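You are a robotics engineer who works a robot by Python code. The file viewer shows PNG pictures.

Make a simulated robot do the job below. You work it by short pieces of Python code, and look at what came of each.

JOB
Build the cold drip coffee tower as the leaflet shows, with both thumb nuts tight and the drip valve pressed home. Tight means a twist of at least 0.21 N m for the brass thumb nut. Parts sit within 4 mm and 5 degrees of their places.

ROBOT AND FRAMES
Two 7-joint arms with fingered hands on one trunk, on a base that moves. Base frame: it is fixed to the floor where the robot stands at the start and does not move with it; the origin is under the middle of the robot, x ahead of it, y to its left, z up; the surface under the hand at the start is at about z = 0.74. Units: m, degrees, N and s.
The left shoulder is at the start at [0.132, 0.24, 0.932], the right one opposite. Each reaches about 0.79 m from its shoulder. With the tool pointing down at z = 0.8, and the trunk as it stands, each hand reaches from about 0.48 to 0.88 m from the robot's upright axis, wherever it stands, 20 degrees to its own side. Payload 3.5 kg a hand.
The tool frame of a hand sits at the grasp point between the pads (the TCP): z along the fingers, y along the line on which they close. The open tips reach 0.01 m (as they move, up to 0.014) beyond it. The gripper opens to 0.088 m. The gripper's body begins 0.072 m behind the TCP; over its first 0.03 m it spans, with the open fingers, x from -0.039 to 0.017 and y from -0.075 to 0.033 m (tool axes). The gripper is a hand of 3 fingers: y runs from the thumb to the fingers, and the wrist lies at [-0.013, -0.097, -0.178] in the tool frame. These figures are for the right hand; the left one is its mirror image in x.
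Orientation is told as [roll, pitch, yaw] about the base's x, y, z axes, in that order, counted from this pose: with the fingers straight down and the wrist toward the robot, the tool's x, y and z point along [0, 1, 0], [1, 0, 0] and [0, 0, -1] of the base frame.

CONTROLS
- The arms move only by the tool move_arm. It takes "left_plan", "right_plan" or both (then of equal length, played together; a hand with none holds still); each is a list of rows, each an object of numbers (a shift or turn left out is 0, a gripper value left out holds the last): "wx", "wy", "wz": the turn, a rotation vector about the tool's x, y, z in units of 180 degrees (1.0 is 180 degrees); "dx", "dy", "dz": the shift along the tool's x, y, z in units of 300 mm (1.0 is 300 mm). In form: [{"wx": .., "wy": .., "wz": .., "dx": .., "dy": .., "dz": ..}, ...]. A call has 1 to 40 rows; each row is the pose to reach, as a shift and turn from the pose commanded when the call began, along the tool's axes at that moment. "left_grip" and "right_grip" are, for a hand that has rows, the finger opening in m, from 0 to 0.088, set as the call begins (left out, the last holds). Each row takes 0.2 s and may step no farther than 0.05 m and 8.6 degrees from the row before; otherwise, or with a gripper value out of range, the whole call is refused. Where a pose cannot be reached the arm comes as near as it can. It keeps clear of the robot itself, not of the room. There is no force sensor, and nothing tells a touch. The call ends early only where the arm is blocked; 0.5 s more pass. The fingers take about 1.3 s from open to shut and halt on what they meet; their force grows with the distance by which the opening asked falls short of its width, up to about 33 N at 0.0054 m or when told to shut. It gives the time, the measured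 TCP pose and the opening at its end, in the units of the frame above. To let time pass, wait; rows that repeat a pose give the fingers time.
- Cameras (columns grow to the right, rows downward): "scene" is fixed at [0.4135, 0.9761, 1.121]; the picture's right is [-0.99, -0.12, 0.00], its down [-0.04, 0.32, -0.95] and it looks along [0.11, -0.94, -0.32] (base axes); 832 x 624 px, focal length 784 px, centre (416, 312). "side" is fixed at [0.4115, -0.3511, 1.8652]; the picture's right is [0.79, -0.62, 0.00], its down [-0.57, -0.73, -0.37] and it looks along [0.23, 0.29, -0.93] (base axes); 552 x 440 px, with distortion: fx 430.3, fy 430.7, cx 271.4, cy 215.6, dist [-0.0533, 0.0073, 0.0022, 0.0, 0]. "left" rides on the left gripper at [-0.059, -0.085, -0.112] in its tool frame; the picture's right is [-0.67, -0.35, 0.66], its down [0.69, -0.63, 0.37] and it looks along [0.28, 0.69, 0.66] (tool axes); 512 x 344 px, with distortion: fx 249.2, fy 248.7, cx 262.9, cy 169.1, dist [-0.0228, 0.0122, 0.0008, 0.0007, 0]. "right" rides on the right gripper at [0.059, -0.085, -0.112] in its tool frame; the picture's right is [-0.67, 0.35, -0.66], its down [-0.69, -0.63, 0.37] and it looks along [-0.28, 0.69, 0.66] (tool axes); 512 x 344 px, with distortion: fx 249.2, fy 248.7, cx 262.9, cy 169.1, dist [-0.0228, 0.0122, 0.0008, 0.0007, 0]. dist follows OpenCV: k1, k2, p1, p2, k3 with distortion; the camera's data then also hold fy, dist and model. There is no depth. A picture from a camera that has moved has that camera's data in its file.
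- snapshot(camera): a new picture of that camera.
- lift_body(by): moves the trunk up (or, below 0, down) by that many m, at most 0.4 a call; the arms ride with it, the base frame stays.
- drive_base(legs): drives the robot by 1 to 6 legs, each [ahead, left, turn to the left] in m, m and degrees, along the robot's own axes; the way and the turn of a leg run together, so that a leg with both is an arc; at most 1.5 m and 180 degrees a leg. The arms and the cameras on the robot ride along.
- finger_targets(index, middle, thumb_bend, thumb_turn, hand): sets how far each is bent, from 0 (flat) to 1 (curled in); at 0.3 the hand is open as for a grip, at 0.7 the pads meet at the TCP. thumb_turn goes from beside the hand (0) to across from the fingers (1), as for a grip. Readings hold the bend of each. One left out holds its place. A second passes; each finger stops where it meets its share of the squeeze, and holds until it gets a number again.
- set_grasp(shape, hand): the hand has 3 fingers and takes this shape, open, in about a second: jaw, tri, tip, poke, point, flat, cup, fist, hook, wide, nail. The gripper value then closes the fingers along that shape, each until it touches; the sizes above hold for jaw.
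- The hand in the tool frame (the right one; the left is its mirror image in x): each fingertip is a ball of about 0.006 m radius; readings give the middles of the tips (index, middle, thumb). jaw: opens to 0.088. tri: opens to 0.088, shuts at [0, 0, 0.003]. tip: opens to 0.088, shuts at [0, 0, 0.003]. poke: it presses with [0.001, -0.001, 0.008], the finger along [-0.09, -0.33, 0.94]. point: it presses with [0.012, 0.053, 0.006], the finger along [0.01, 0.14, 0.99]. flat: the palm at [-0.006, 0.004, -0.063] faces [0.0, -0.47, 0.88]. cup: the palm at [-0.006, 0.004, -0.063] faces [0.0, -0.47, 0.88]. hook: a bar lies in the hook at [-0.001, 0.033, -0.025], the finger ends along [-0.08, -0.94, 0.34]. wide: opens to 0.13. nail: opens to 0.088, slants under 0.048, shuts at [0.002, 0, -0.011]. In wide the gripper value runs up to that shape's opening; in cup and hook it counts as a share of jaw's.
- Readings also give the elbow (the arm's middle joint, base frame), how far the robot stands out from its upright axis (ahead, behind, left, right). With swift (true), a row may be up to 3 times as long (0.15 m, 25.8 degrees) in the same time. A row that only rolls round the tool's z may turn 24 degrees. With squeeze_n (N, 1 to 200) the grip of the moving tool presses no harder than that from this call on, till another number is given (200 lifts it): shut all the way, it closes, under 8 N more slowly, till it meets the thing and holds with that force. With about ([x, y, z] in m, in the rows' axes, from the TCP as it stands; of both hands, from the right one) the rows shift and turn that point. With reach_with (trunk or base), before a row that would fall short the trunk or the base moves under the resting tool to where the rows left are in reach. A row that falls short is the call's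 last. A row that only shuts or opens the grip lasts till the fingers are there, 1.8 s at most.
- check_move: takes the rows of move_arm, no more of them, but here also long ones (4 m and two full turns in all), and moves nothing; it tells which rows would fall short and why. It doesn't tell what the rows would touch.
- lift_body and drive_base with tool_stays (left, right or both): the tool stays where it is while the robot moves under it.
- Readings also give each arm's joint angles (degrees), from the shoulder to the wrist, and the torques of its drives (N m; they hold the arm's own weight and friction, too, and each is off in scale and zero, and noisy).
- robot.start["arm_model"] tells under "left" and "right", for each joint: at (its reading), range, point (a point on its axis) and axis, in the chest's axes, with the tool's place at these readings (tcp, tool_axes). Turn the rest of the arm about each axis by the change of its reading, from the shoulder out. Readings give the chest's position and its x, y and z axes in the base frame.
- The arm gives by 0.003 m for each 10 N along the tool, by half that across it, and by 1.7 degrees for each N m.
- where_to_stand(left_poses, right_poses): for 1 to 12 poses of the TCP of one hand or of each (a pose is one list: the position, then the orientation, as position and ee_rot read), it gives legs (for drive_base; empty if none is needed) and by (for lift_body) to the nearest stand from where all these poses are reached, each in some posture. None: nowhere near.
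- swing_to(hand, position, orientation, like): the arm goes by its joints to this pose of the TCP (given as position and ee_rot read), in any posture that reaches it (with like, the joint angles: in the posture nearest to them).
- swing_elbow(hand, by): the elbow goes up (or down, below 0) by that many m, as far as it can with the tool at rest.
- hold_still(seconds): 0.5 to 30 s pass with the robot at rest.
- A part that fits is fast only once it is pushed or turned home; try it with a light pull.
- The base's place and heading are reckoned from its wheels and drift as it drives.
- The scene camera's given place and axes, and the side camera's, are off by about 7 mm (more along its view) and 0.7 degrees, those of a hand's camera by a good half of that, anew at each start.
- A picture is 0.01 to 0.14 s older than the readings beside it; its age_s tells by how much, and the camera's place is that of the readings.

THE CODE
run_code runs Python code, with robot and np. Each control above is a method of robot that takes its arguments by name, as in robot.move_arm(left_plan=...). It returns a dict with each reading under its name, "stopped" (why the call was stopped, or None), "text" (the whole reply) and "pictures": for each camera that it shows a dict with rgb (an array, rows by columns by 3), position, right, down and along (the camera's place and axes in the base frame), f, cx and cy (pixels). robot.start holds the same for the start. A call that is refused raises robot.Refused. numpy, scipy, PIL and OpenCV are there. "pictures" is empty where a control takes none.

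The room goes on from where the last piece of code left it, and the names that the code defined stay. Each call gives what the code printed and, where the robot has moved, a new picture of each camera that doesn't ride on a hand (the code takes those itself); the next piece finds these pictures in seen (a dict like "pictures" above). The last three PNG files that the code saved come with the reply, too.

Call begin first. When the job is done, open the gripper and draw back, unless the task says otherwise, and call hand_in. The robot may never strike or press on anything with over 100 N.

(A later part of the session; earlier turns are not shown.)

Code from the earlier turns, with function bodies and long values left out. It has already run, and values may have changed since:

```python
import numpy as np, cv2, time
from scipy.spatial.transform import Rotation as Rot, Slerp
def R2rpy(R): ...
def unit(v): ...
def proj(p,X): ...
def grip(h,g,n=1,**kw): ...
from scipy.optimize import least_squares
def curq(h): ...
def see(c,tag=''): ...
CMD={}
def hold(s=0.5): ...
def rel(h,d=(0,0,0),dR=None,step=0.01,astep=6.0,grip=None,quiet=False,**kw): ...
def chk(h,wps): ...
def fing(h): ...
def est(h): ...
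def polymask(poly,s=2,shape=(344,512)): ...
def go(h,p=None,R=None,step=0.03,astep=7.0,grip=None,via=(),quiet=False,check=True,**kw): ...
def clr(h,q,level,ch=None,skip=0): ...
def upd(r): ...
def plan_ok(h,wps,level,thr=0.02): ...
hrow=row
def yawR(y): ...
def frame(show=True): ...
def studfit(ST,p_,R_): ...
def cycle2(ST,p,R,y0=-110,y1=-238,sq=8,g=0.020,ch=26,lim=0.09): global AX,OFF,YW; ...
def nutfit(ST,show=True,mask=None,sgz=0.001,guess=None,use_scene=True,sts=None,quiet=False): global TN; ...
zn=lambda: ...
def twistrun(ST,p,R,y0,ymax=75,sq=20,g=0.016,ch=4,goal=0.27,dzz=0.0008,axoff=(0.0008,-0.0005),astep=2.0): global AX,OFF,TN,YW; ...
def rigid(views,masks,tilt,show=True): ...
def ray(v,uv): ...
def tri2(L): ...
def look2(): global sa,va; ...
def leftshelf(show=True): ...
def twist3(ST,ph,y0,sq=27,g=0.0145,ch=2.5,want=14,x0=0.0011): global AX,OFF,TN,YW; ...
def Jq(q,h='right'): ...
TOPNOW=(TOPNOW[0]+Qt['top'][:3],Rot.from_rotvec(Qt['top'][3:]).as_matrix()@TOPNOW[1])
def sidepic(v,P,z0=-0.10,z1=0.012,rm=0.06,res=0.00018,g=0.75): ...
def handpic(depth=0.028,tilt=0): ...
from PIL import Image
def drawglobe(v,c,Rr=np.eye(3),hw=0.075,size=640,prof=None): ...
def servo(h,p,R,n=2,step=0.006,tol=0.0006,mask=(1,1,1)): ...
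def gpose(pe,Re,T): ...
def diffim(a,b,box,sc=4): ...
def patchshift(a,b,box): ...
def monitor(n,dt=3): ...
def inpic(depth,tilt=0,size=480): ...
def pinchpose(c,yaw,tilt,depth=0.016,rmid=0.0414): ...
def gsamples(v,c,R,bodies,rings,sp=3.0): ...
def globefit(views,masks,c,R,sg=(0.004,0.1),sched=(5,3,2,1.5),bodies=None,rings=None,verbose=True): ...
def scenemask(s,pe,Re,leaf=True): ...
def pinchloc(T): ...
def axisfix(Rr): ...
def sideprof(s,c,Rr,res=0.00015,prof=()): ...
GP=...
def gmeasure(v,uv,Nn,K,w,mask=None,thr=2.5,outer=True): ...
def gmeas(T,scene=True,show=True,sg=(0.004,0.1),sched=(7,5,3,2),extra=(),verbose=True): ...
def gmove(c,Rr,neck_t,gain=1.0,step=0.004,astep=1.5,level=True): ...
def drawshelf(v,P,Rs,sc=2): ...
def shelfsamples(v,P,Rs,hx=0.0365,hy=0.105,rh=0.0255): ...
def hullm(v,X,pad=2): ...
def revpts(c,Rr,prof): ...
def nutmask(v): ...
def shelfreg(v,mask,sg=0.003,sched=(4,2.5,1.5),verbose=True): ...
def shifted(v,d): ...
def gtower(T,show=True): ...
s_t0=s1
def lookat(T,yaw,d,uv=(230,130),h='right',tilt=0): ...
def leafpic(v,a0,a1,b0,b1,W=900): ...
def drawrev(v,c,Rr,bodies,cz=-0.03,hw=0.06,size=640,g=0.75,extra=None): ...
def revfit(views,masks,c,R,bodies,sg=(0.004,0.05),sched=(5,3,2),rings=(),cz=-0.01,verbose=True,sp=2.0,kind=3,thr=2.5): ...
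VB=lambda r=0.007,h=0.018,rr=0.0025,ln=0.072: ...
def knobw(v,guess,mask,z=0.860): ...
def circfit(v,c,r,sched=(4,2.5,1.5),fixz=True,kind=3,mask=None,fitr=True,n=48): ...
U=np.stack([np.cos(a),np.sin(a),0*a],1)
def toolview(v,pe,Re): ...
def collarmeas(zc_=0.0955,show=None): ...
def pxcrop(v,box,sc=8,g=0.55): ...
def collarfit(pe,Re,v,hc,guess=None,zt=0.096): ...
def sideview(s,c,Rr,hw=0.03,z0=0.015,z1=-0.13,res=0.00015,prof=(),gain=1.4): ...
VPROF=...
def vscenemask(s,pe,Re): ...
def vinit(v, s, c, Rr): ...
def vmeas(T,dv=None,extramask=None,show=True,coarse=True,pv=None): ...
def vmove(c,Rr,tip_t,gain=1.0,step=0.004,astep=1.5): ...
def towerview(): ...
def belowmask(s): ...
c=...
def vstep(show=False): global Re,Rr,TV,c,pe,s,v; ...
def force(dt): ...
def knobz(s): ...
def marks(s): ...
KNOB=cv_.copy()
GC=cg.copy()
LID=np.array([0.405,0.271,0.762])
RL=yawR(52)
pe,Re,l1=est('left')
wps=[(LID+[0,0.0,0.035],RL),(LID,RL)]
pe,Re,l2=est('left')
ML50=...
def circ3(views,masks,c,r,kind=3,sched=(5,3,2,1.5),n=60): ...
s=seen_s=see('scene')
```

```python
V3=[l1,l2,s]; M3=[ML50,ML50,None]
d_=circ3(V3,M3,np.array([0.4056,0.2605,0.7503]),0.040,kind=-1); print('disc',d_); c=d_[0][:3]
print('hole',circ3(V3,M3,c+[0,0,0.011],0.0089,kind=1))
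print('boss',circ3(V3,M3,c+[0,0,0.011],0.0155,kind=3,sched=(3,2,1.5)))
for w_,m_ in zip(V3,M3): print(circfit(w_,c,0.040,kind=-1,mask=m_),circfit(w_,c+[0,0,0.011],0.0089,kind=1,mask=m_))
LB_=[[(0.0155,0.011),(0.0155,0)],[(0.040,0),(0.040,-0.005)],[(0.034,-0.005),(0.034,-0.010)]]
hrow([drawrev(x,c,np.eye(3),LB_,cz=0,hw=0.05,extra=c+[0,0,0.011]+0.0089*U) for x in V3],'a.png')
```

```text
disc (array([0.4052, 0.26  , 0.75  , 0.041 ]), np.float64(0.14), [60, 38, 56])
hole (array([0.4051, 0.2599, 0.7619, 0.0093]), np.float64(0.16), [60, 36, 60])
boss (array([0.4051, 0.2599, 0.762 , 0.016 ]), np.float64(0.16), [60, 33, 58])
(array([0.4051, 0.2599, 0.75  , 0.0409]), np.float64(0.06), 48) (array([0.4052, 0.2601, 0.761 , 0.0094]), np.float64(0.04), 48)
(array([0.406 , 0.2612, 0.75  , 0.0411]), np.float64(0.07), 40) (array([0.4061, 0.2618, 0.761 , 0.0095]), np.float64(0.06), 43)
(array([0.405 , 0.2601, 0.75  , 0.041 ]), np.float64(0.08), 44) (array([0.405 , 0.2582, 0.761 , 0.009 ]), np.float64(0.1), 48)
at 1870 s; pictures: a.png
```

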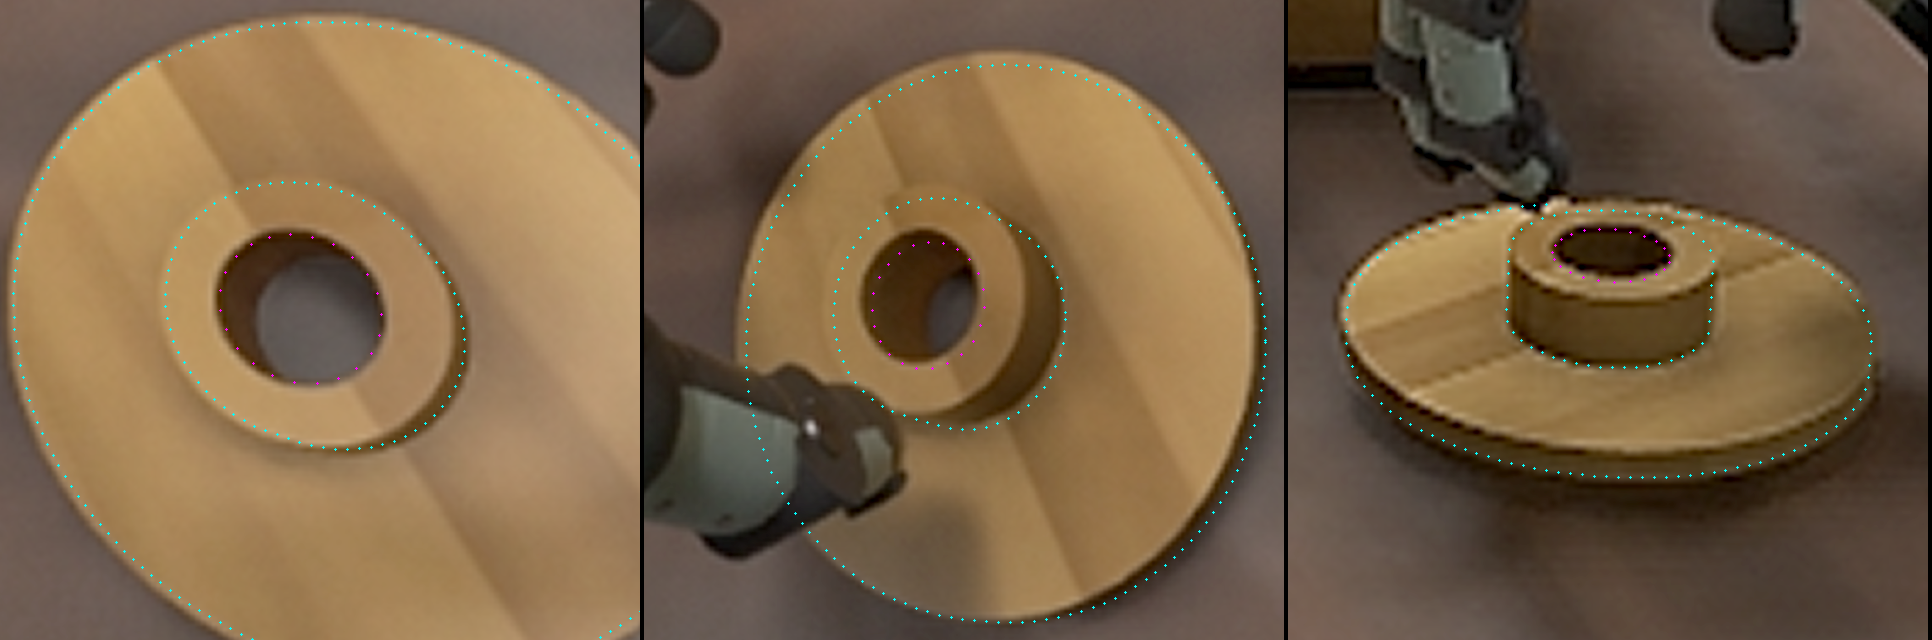

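```python
LC=np.array([0.4051,0.260,0.750])
LB_=[[(0.016,0.012),(0.016,0)],[(0.041,0),(0.041,-0.005)],[(0.034,-0.005),(0.034,-0.010)]]
for y1 in (52,55,58):
    wps=[(LC+[0,0,0.03],yawR(y1)),(LC+[0,0,0.009],yawR(y1))]
    print(y1,chk('left',wps).split('\n')[0][:200]); plan_ok('left',wps,3)
```

```text
52 every row is in reach
  planned clearance tower/leaflets [0.033 0.188] [ 127.   45. -140.  133. -161.   74.  -48.]
55 every row is in reach
  planned clearance tower/leaflets [0.027 0.189] [ 122.   50. -133.  133. -161.   81.  -55.]
58 every row is in reach
  planned clearance tower/leaflets [0.021 0.191] [ 118.   52. -128.  132. -161.   86.  -59.]
at 1870 s; pictures: scene, side
```

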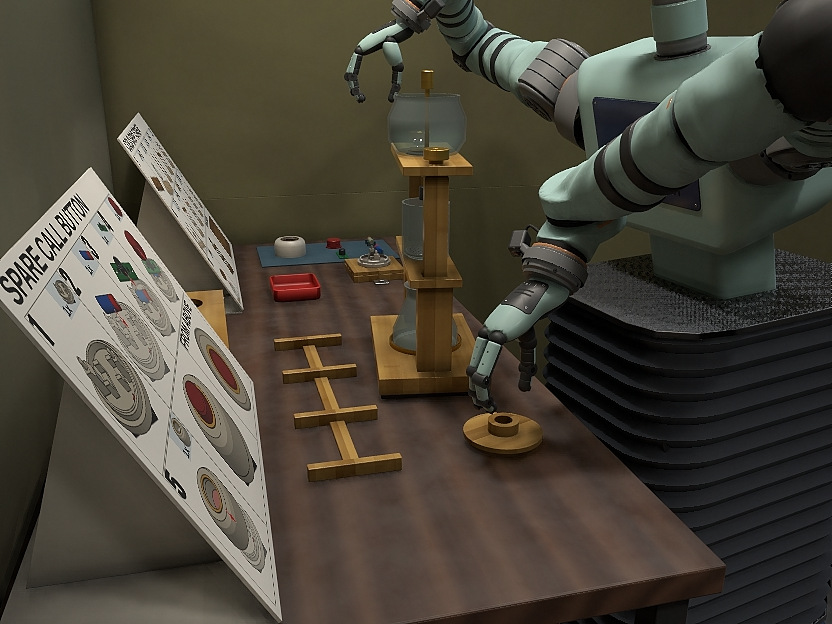

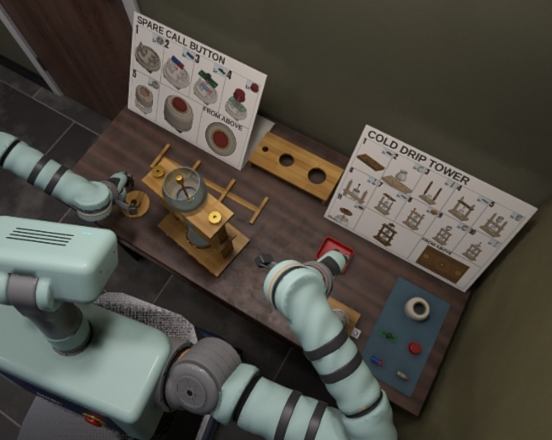

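```python
LRING=[(0.0093,0.012,1),(0.016,0.012,3)]
def lidfit(views,masks,c,R,sg=(0.004,0.05),sched=(5,3,2,1.5),verbose=True):
    return revfit(views,masks,c,R,LB_,sg=sg,sched=sched,rings=LRING,cz=0.008,verbose=verbose,sp=3.0)
def lidhand(mask=ML50,sg=(0.004,0.003)):
    pe,Re,v=est('left'); c,Rr,D=lidfit([v],[mask],LC,np.eye(3),sg=sg,verbose=False)
    t_=Re.T@(c-pe); print(' lid in tool',np.round(t_*1e3,1),'world',np.round(c,4),'hand tilt',np.round(R2rpy(Re),1),np.round(curq('left')))
    return pe,Re,v,c,t_
pe,Re,v,c,t_=lidhand()
rel('left',c+[0,0,0.028]-pe,step=0.005,quiet=True); hold(0.6); pe,Re,v,c,t_=lidhand()
rel('left',c+[0,0,0.017]-pe,step=0.004,quiet=True); hold(0.6); pe,Re,v,c,t_=lidhand()
rel('left',c+[0,0,0.0122]-pe,step=0.002,quiet=True); hold(0.6); pe,Re,v,c,t_=lidhand(); fing('left')
s=see('scene'); print(clr('left',curq('left'),3))
hrow([drawrev(v,c,np.eye(3),LB_,cz=0,hw=0.05),drawrev(s,LC,np.eye(3),None,cz=0.01,hw=0.05)],'a.png')
```

```text
lid in tool [-5.8 -6.6 48.4] world [0.4061 0.2611 0.7502] hand tilt [-0.1 -0.  52.2] [ 109.   66. -110.  138. -165.   95.  -82.]
 lid in tool [-0.2 -0.4 27.7] world [0.4061 0.2609 0.7494] hand tilt [-0.   0.  52.3] [ 115.   60. -120.  137. -164.   90.  -71.]
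 lid in tool [ 0.8  0.8 17.4] world [0.4052 0.2618 0.7488] hand tilt [-0.   0.  52.2] [ 119.   56. -127.  136. -164.   86.  -64.]
 lid in tool [ 1.4  3.  17.1] world [0.4065 0.2648 0.7437] hand tilt [-0.1  0.  52.3] [ 119.   55. -128.  135. -164.   85.  -63.]
  gap 0.0507 bend [0.47, 0.48, 0.47, 1.0] tips [[-0.0076, 0.0314, 0.0037], [0.0071, 0.0314, 0.0024], [-0.0003, -0.0322, 0.0036]]
(np.float64(0.03483644683420817), np.float64(0.19067704665176793))
at 1875 s; pictures: scene, side, a.png
```

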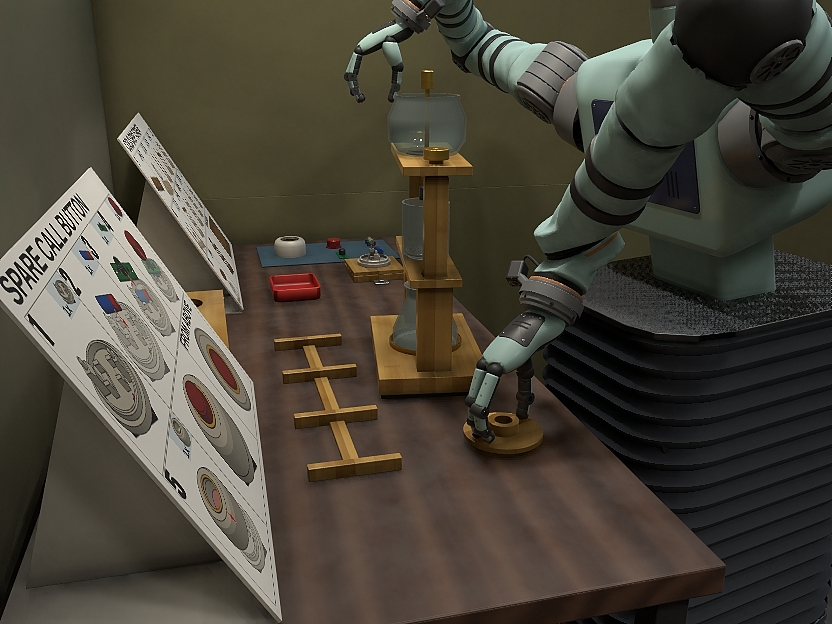

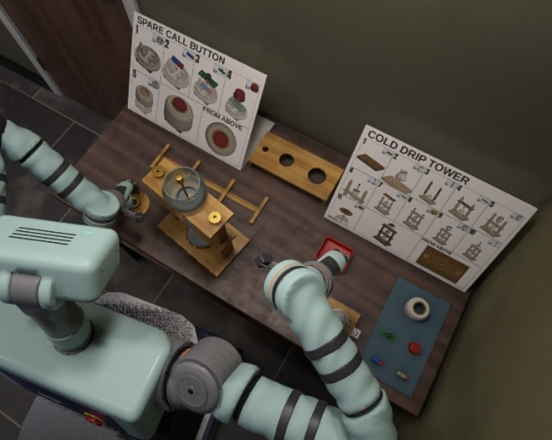

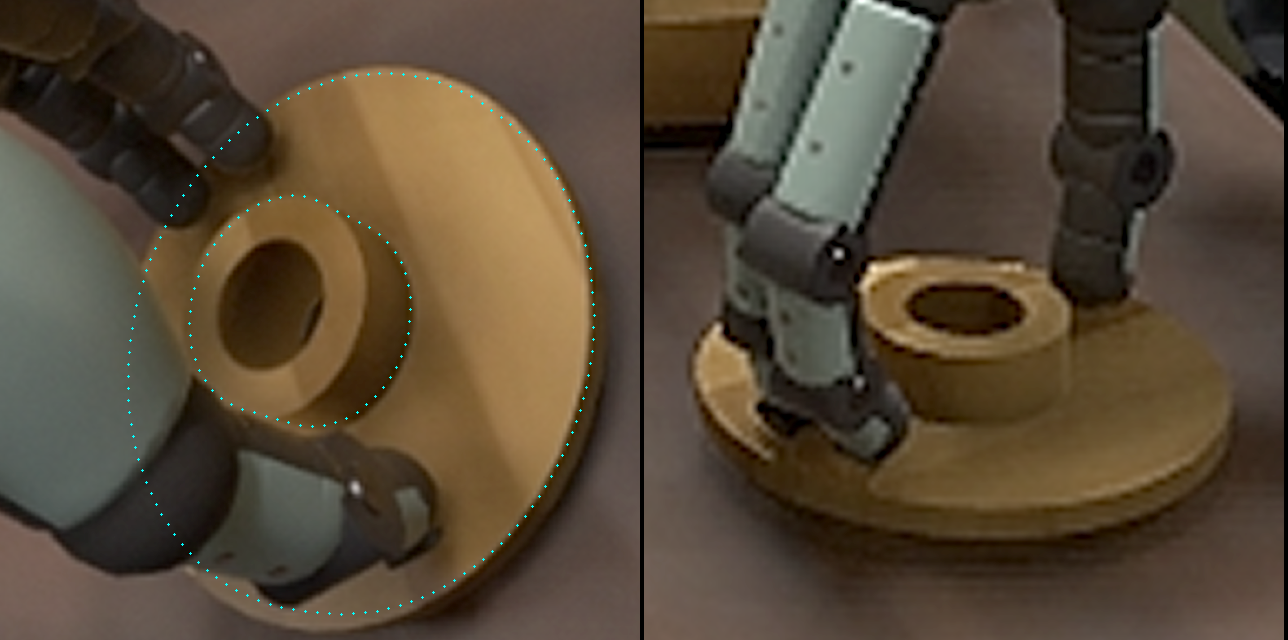

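```python
LRING=[(0.0093,0.012,1),(0.016,0.012,3),(0.041,0,-1)]
def lidfit(views,masks,c,R,sg=(0.004,0.05),sched=(4,3,2,1.5),verbose=True,bodies=None):
    return revfit(views,masks,c,R,bodies or LB_[:1],sg=sg,sched=sched,rings=LRING,cz=0.008,verbose=verbose,sp=3.0)
c,Rr,D=lidfit([v],[ML50],LC+[0.0005,0.001,0],np.eye(3),sg=(0.003,0.003)); print(Re.T@(c-pe)*1e3,pe)
hrow([drawrev(v,c,np.eye(3),LB_,cz=0,hw=0.05,extra=np.r_[c+0.041*U,c+[0,0,0.012]+0.0093*U])],'a.png')
```

```text
rev n [122] med 0.08 at [0.4055 0.2607 0.7488] tilt [-0. -0.] sd [0.  0.1 0.2] [0.2 0.1]
[-0.3634 -0.9698 12.035 ] [0.4058 0.2617 0.7609]
at 1875 s; pictures: a.png
```

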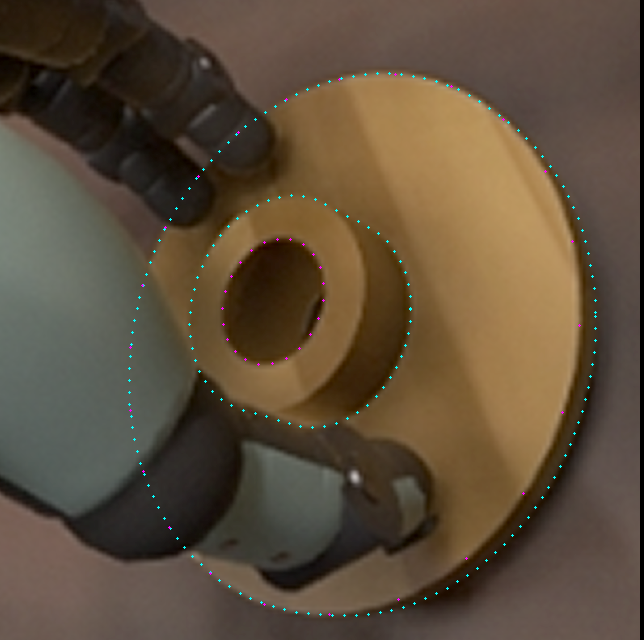

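```python
rel('left',Re@np.array([-0.0003,-0.0013,0.0009]),step=0.001,quiet=True); hold(0.5)
pe,Re,v=est('left'); c,Rr,D=lidfit([v],[ML50],c,np.eye(3),sg=(0.003,0.003)); print(Re.T@(c-pe)*1e3)
grip('left',0.037,n=3,squeeze_n=8); grip('left',0.025,n=6,squeeze_n=8); hold(0.8); fing('left')
pe,Re,v=est('left'); TL=(Re.T@(c-pe),Re.T@np.eye(3))
rel('left',(0,0,0.006),step=0.002,quiet=True); hold(0.8); fing('left'); pe,Re,v=est('left'); s=see('scene')
ML29=polymask([(0,280),(230,255),(340,228),(420,238),(490,275),(572,355),(565,385),(545,412),(512,410),(520,438),(585,445),(612,475),(605,510),(540,540),(450,535),(0,688)])
c,Rr=gpose(pe,Re,TL); c,Rr,D=lidfit([v],[ML29],c,Rr); TL=(Re.T@(c-pe),Re.T@Rr); print(TL[0]*1e3,np.degrees(TL[1][:2,2]))
hrow([drawrev(v,c,Rr,LB_,cz=0,hw=0.05,extra=np.r_[c+0.041*U@Rr.T,c+([0,0,0.012]+0.0093*U)@Rr.T]),drawrev(s,c,Rr,LB_,cz=0.01,hw=0.05)],'a.png')
Image.fromarray(np.where(ML29[...,None],v['rgb']//2+np.array([70,0,0],np.uint8),v['rgb'])).resize((1024,688)).save('b.png')
```

```text
rev n [115] med 0.09 at [0.4051 0.2604 0.7499] tilt [-0. -0.] sd [0.1 0.2 0.2] [0.2 0.1]
[ 0.0235 -0.3095 10.9765]
  gap 0.0268 bend [0.58, 0.59, 0.58, 1.0] tips [[-0.0072, 0.019, 0.003], [0.0071, 0.0189, 0.0035], [0.0002, -0.0189, 0.0014]]
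  gap 0.0267 bend [0.58, 0.59, 0.58, 1.0] tips [[-0.0072, 0.019, 0.003], [0.0071, 0.0189, 0.0035], [0.0002, -0.0189, 0.0014]]
 rev n [95] med 0.07 at [0.4064 0.2607 0.7548] tilt [ 0.6 -1. ] sd [0.  0.1 0.2] [0.3 0.2]
[-0.736   0.8116 11.1757] [-1.1142 -0.4065]
at 1882 s; pictures: scene, side, a.png, b.png
```

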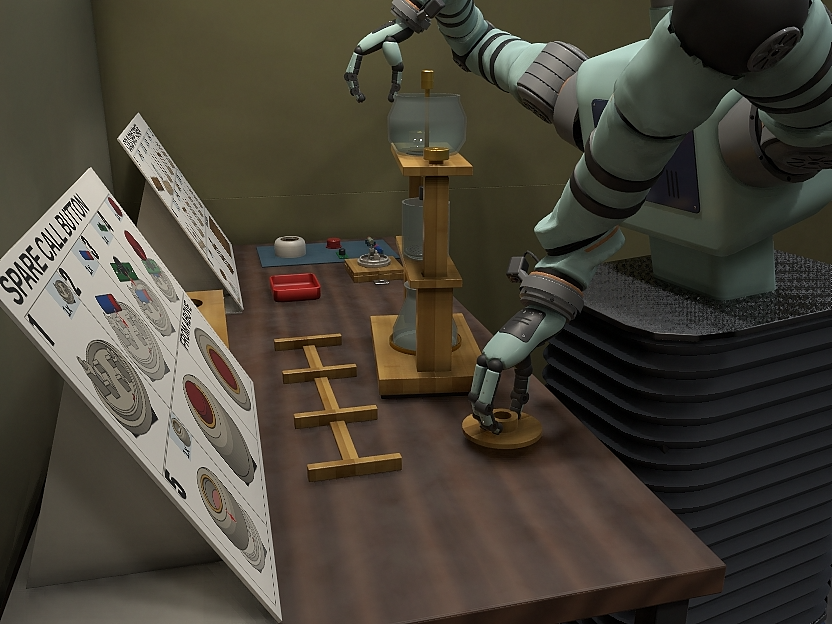

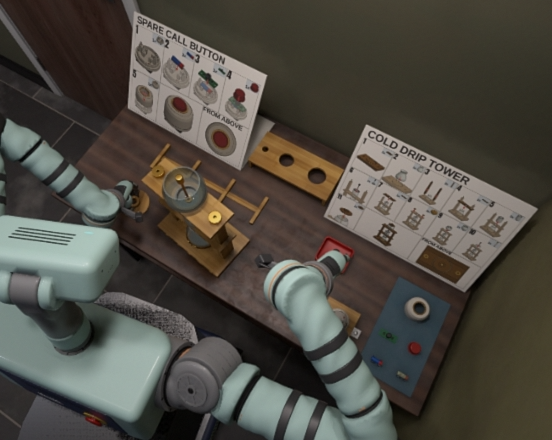

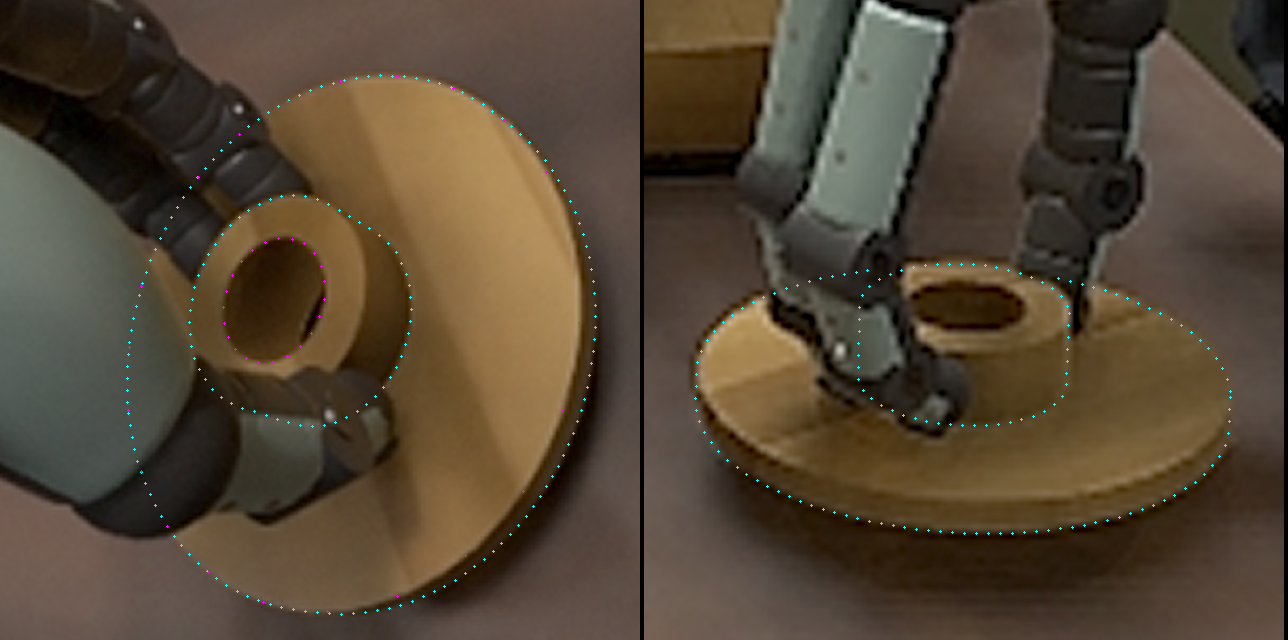

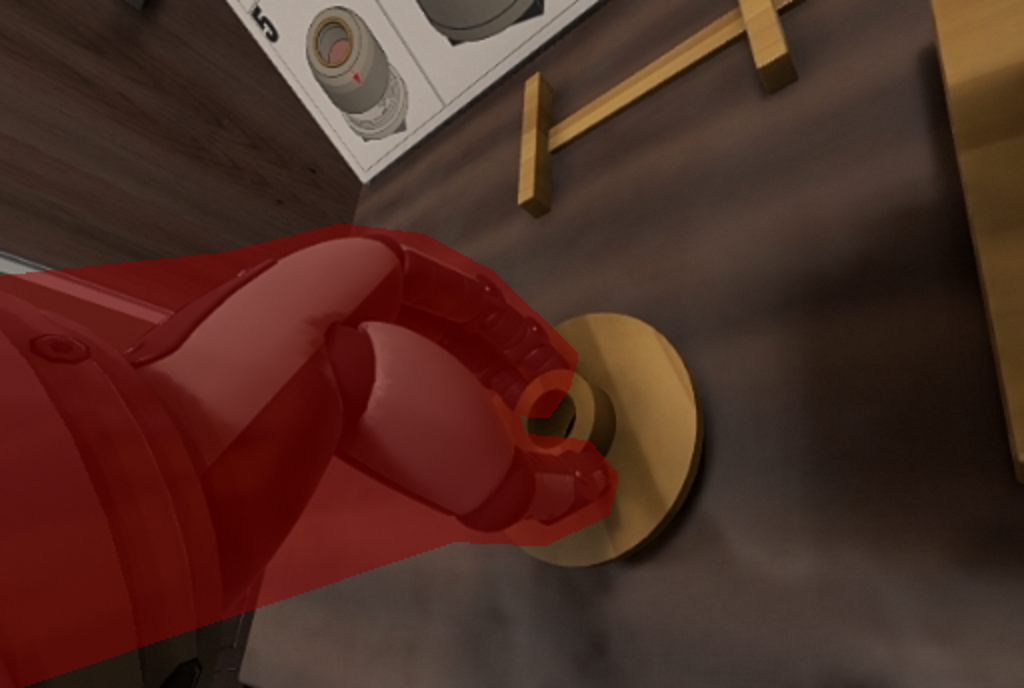

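```python
ML29=polymask([(0,280),(230,255),(340,228),(420,238),(490,275),(572,355),(562,366),(535,374),(515,398),(511,430),(530,448),(585,448),(612,475),(605,510),(540,540),(450,535),(0,688)])
def lidT():
    global TL
    pe,Re,v=est('left'); c,Rr=gpose(pe,Re,TL); c,Rr,D=lidfit([v],[ML29],c,Rr,verbose=False); TL=(Re.T@(c-pe),Re.T@Rr)
    print(' lid in tool',np.round(TL[0]*1e3,1),np.round(np.degrees(TL[1][:2,2]),1),end=' '); fing('left'); return pe,Re,v,c,Rr
for i in range(5): hold(3); lidT()
WPL=[(LC+[-0.003,0.02,0.05],yawR(52)),(LC+[-0.005,0.06,0.12],yawR(52)),(LC+[-0.005,0.07,0.25],yawR(52)),(np.array([0.42,0.28,1.15]),yawR(42)),(np.array([KNOB[0],KNOB[1],1.15]),yawR(20)),(np.array([KNOB[0],KNOB[1],1.085]),yawR(20))]
print(chk('left',WPL).split('\n')[0][:200]); plan_ok('left',WPL[:5],3)
```

```text
lid in tool [-1.2  1.1 11.2] [-1.  -0.7]   gap 0.0255 bend [0.58, 0.58, 0.59, 1.0] tips [[-0.0079, 0.0188, 0.0027], [0.0071, 0.0189, 0.0035], [-0.0011, -0.0184, 0.0034]]
 lid in tool [-0.9  0.7 11.3] [1.  0.5]   gap 0.0261 bend [0.58, 0.58, 0.58, 1.0] tips [[-0.0066, 0.0186, 0.0032], [0.0071, 0.019, 0.0037], [0.0002, -0.0191, 0.0015]]
 lid in tool [-0.9  1.  11.3] [0.1 0.2]   gap 0.0259 bend [0.58, 0.58, 0.58, 1.0] tips [[-0.0066, 0.0186, 0.0032], [0.007, 0.0188, 0.0031], [0.0002, -0.0191, 0.0015]]
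 lid in tool [-0.8  0.6 11.6] [0.1 0.7]   gap 0.0256 bend [0.57, 0.58, 0.58, 1.0] tips [[-0.0072, 0.0188, 0.0049], [0.0069, 0.0195, 0.0038], [0.0004, -0.0202, 0.0024]]
 lid in tool [-0.5  0.4 11.7] [-2.2  0.3]   gap 0.0258 bend [0.58, 0.58, 0.58, 1.0] tips [[-0.0072, 0.0188, 0.0049], [0.0078, 0.0193, 0.0038], [0.0002, -0.0206, 0.0031]]
every row is in reach
  planned clearance tower/leaflets [0.044 0.192] [ 162.   48.  -97.  102.  -94.   85. -131.]
at 1897 s; pictures: scene, side
```

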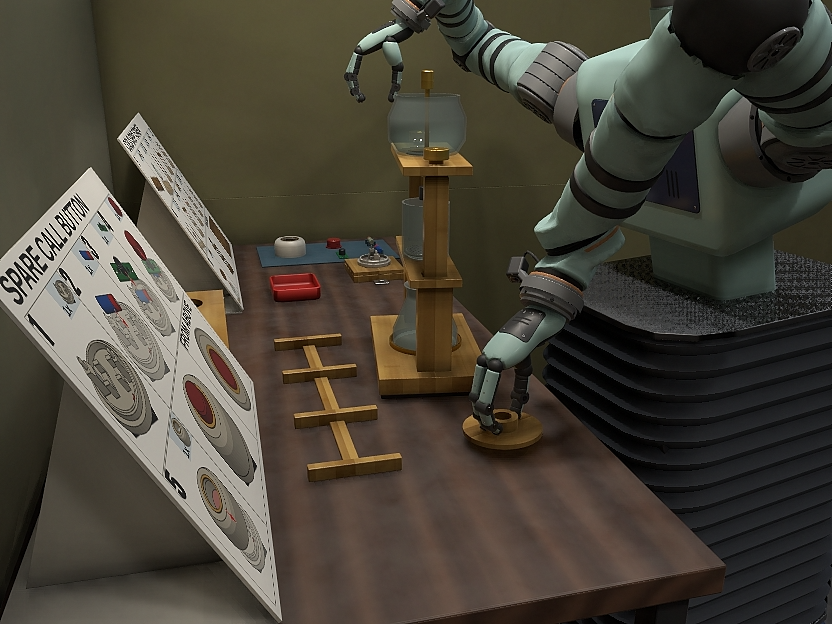

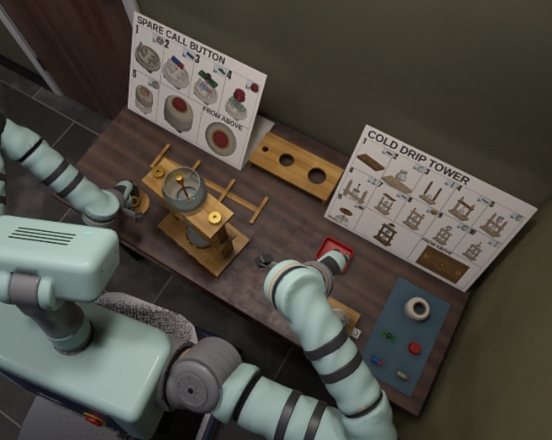

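```python
grip('left',0.020,n=4,squeeze_n=12); hold(0.8)
for i in range(8): lidT(); hold(3)
pe,Re,v,c,Rr=lidT(); s=see('scene')
hrow([drawrev(v,c,Rr,LB_,cz=0,hw=0.05),drawrev(s,c,Rr,None,cz=0.01,hw=0.05)],'a.png')
```

```text
lid in tool [-0.5  0.7 11.5] [-1.7  1.3]   gap 0.0242 bend [0.58, 0.59, 0.58, 1.0] tips [[-0.0072, 0.0188, 0.0049], [0.0077, 0.0184, 0.0035], [-0.0006, -0.0189, 0.0022]]
 lid in tool [-0.8  0.5 11.5] [-0.1  0.1]   gap 0.0234 bend [0.59, 0.59, 0.59, 1.0] tips [[-0.0067, 0.0178, 0.0029], [0.0077, 0.0184, 0.0035], [-0.0012, -0.0187, 0.0025]]
 lid in tool [-0.4  0.5 11.5] [0.4 0.3]   gap 0.0234 bend [0.59, 0.59, 0.59, 1.0] tips [[-0.0067, 0.0178, 0.0029], [0.0077, 0.0184, 0.0035], [0.0009, -0.0189, 0.0026]]
 lid in tool [-0.9  0.6 11.5] [0.2 0.2]   gap 0.0235 bend [0.59, 0.59, 0.59, 1.0] tips [[-0.0067, 0.0178, 0.0029], [0.0077, 0.0184, 0.0035], [-0.0012, -0.0193, 0.0026]]
 lid in tool [-0.8  0.6 11.5] [-0.1  0.3]   gap 0.0238 bend [0.58, 0.59, 0.59, 1.0] tips [[-0.007, 0.0189, 0.0024], [0.0077, 0.0184, 0.0035], [-0.0009, -0.0189, 0.0018]]
 lid in tool [-0.7  0.7 11.5] [-0.4  0.5]   gap 0.0238 bend [0.58, 0.59, 0.59, 1.0] tips [[-0.007, 0.0189, 0.0024], [0.0077, 0.0184, 0.0035], [-0.0009, -0.0189, 0.0018]]
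 lid in tool [-0.3  0.7 11.6] [0.  0.7]   gap 0.0238 bend [0.58, 0.59, 0.59, 1.0] tips [[-0.0068, 0.0184, 0.0032], [0.0077, 0.0184, 0.0035], [0.0002, -0.0186, 0.0022]]
 lid in tool [-0.4  0.6 11.7] [-0.2 -0.1]   gap 0.0227 bend [0.59, 0.59, 0.6, 1.0] tips [[-0.0068, 0.0184, 0.0032], [0.0077, 0.0184, 0.0035], [0.0001, -0.0194, 0.0028]]
 lid in tool [-0.5  0.5 11.7] [-0.5  0. ]   gap 0.0227 bend [0.58, 0.59, 0.6, 1.0] tips [[-0.0076, 0.0184, 0.0041], [0.0077, 0.0184, 0.0035], [0.0001, -0.0194, 0.0028]]
at 1923 s; pictures: scene, side, a.png
```

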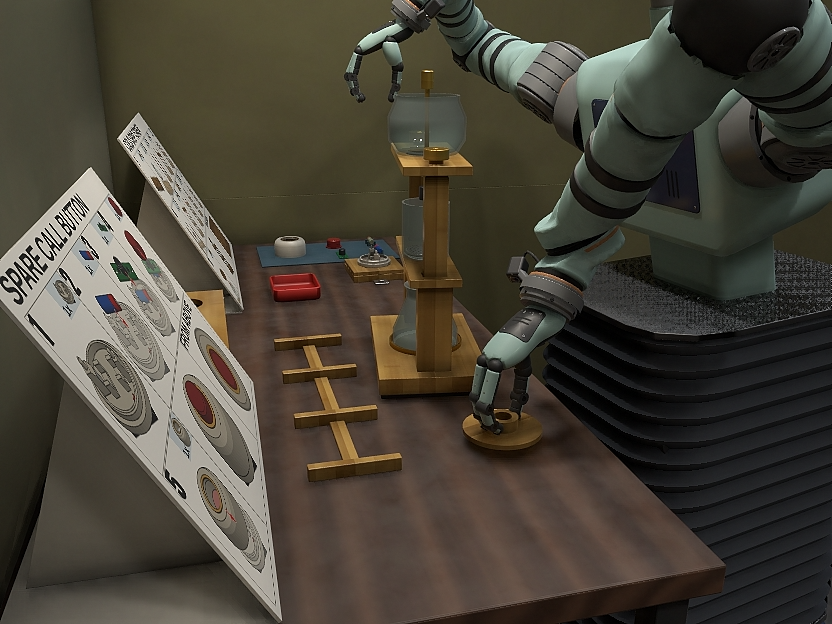

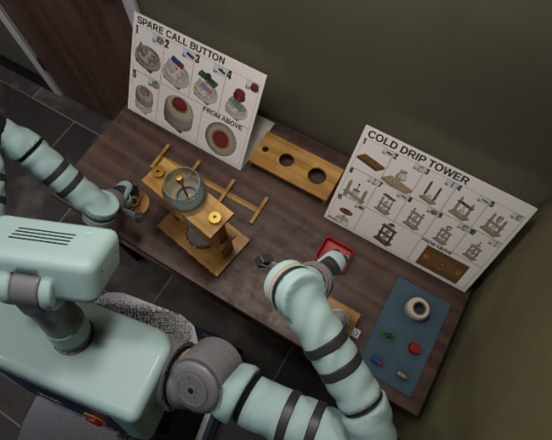

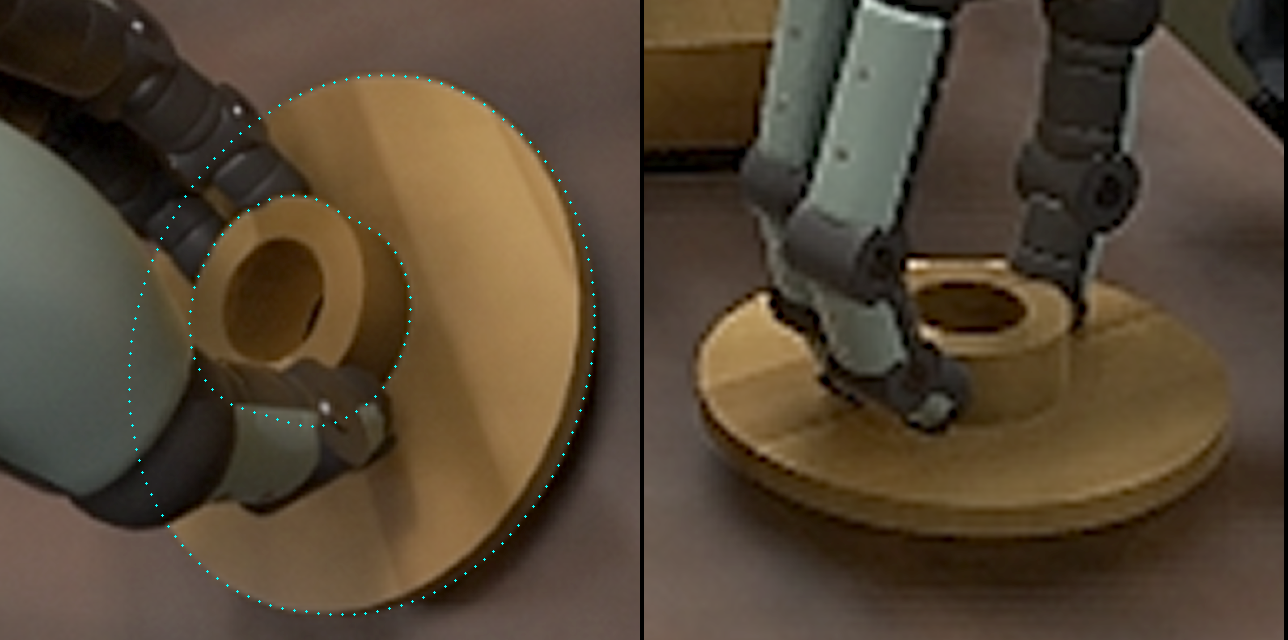

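```python
go('left',*WPL[1],via=WPL[:1],step=0.012,astep=3); lidT(); print(curq('left'),clr('left',curq('left'),3))
print(chk('left',WPL[2:]).split('\n')[0][:200]); ok=plan_ok('left',WPL[2:5],3)
go('left',*WPL[3],via=WPL[2:3],step=0.02,astep=3); hold(0.5); pe,Re,v,c,Rr=lidT(); print(curq('left'),clr('left',curq('left'),3))
s=see('scene')
print(chk('left',WPL[4:]).split('\n')[0][:200]); ok=plan_ok('left',WPL[4:5],3)
if ok and TL[0][2]<0.013:
    go('left',*WPL[4],step=0.015,astep=3); hold(0.6); pe,Re,v,c,Rr=lidT(); print(curq('left'),clr('left',curq('left'),3))
s=see('scene')
hrow([sideview(s,c,Rr,hw=0.055,z0=0.03,z1=-0.09,res=0.00018,prof=[p for b in LB_ for p in b]),drawshelf(v,*TOPNOW)],'a.png')
```

```text
lid in tool [-0.   0.6 11.9] [-0.6  0.3]   gap 0.0227 bend [0.59, 0.59, 0.6, 1.0] tips [[-0.0076, 0.0184, 0.0041], [0.0077, 0.0184, 0.0035], [0.0001, -0.0194, 0.0028]]
[ 138.4   75.4 -131.2  137.2 -144.8   75.5  -84.4] (np.float64(0.0459572937563231), np.float64(0.2154703762640029))
every row is in reach
  planned clearance tower/leaflets [0.044 0.225] [ 162.   48.  -97.  102.  -94.   85. -131.]
 lid in tool [-0.1  0.5 12. ] [-0.8  0. ]   gap 0.0227 bend [0.59, 0.59, 0.6, 1.0] tips [[-0.0076, 0.0184, 0.0041], [0.0077, 0.0184, 0.0035], [0.0001, -0.0194, 0.0028]]
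[ 155.    79.6  -97.4  113.5 -113.3  106.8 -141.7] (np.float64(0.16773159220194392), np.float64(0.3451592156726008))
every row is in reach
  planned clearance tower/leaflets [0.044 0.333] [ 152.   48.  -85.  102. -105.   96. -133.]
 lid in tool [-0.1  0.7 11.5] [-0.7  0.1]   gap 0.0227 bend [0.59, 0.59, 0.6, 1.0] tips [[-0.0076, 0.0184, 0.0041], [0.0077, 0.0184, 0.0035], [0.0001, -0.0194, 0.0028]]
[ 152.2   47.4  -84.   101.6 -106.    97.8 -133.2] (np.float64(0.044816498222892936), np.float64(0.3366345696268956))
at 1934 s; pictures: scene, side, a.png
```

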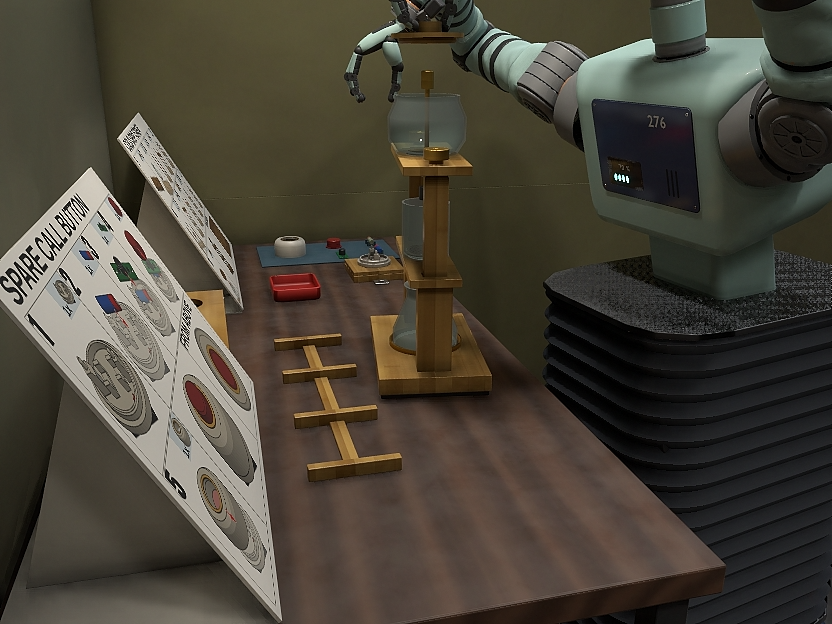

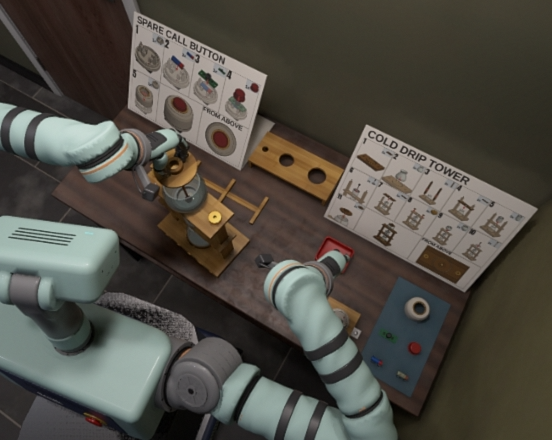

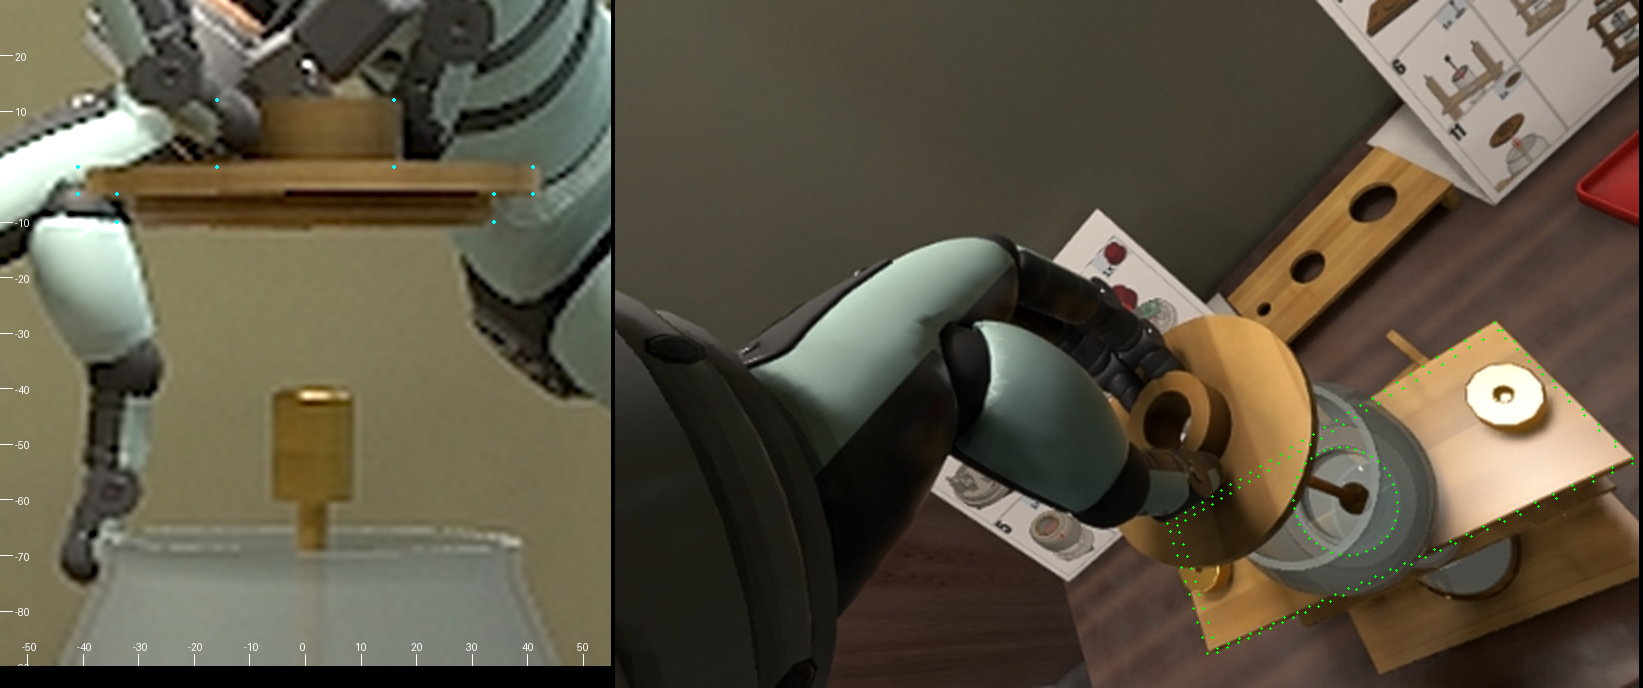

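```python
rel('right',(0.10,-0.02,-0.03),step=0.03,quiet=True)
LB_=[[(0.016,0.012),(0.016,0)],[(0.041,0),(0.041,-0.005)],[(0.0326,-0.005),(0.0326,-0.010)]]
LPROF=[p for b in LB_ for p in b]
def lscenemask(s,pe,Re):
    m=np.zeros(s['rgb'].shape[:2],np.uint8)
    for ch_ in [[(0,-0.021,0.003),(0,-0.028,-0.014),(0,-0.032,-0.045)],[(0.007,0.02,0.003),(0.007,0.028,-0.008),(0.007,0.036,-0.03)],[(-0.007,0.02,0.003),(-0.007,0.028,-0.008),(-0.007,0.036,-0.03)]]:
        uv=proj(s,pe+np.array(ch_)@Re.T); cv2.polylines(m,[np.round(uv).astype(np.int32)],False,1,15)
    return m>0
def lidtower(show=True):
    global TL
    pe,Re,v=est('left'); s=see('scene'); c,Rr=gpose(pe,Re,TL); c,Rr,D=lidfit([v],[ML29],c,Rr,verbose=False); TL=(Re.T@(c-pe),Re.T@Rr)
    lm=hullm(v,revpts(c,Rr,LPROF),2)|ML29
    dv=shelfreg(v,lm|hullm(v,revpts(GC,np.eye(3),GP[:4]),2))
    v2,s2=shifted(v,dv),shifted(s,np.array([0.0002,0.0001,0]))
    cg,_,_=globefit([v2],[lm],GC,np.eye(3),sg=(0.001,0.001),sched=(3,2),verbose=False)
    ms=lscenemask(s2,pe-dv,Re)|hullm(s2,revpts(GC,np.eye(3),GP[:4]),1)|hullm(s2,revpts(KNOB,np.eye(3),VPROF[:2]),1)
    c1=c-dv
    # lid position: hand view fixes the sight line, scene view fixes the place along it
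    cs,Rs_,D=revfit([s2],[ms],c1,Rr,LB_,sg=(0.002,0.01),sched=(3,2,1.5),cz=0.0,verbose=False,sp=1.5)
    o=np.array(v2['position']); d_=unit(c1-o); n_=unit(np.array(s2['position'])-c1); A=np.eye(3)-np.outer(n_,n_)
    t=(A@d_)@(A@(cs-c1))/((A@d_)@(A@d_)); c2=c1+t*d_; c2=c2+0.7*A@(cs-c2)
    hb=c2+Rr@[0,0,-0.005]
    print('  lid-knob mm',np.round((hb-KNOB)*1e3,1),'hand only',np.round((c1+Rr@[0,0,-0.005]-KNOB)*1e3,1),'along',round(t*1e3,1),'globe seen off',np.round((cg-GC)*1e3,1),'tilt',np.round(np.degrees(Rr[:2,2]),1),np.round(np.degrees(Rs_[:2,2]),1),'in tool z',round(TL[0][2]*1e3,1),'tower px',patchshift(s_t0,s,(404,163,476,182)))
    if show: hrow([sideview(s2,c2,Rr,hw=0.055,z0=0.03,z1=-0.07,res=0.00016,prof=LPROF),drawrev(v2,c2,Rr,LB_,cz=-0.04,hw=0.08,size=625,extra=revpts(GC,np.eye(3),GP[:3]))],'a.png')
    return c2,Rr,hb-KNOB
def lmove(c,Rr,t_,gain=1.0,step=0.004):
    dR=Rot.from_rotvec(gain*Rot.from_matrix(axisfix(Rr)).as_rotvec()).as_matrix(); hb=c+Rr@[0,0,-0.005]; pc_,Rc_=CMD['left']
    go('left',t_+dR@(pc_-hb),dR@Rc_,step=step,astep=1.5,quiet=True,check=False); hold(0.6)
c,Rr,e_=lidtower(False)
lmove(c,Rr,KNOB+[0,0,0.009],gain=0.8,step=0.005)
c,Rr,e_=lidtower()
```

```text
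shelf n 62 med 0.16 off [ 1.1 -0.4 -0.5] -0.1 sd [0.1 0.1 0.5]
  lid-knob mm [ 0.7 -0.7 35. ] hand only [ 1.1 -0.7 35.2] along 0.0 globe seen off [-0.2 -1.1  1.7] tilt [ 0.6 -0.6] [ 0.5 -0. ] in tool z 11.5 tower px [-0.07  0.24]
  shelf n 62 med 0.11 off [ 0.7 -0.4  0.2] -0.0 sd [0.2 0.1 0.7]
  lid-knob mm [-0.4  0.2  8.5] hand only [0.3 0.2 9.1] along 0.2 globe seen off [-0.3 -1.3  1.5] tilt [ 0.4 -0.3] [ 0.5 -0.6] in tool z 11.3 tower px [-0.07  0.24]
at 1939 s; pictures: scene, side, a.png
```

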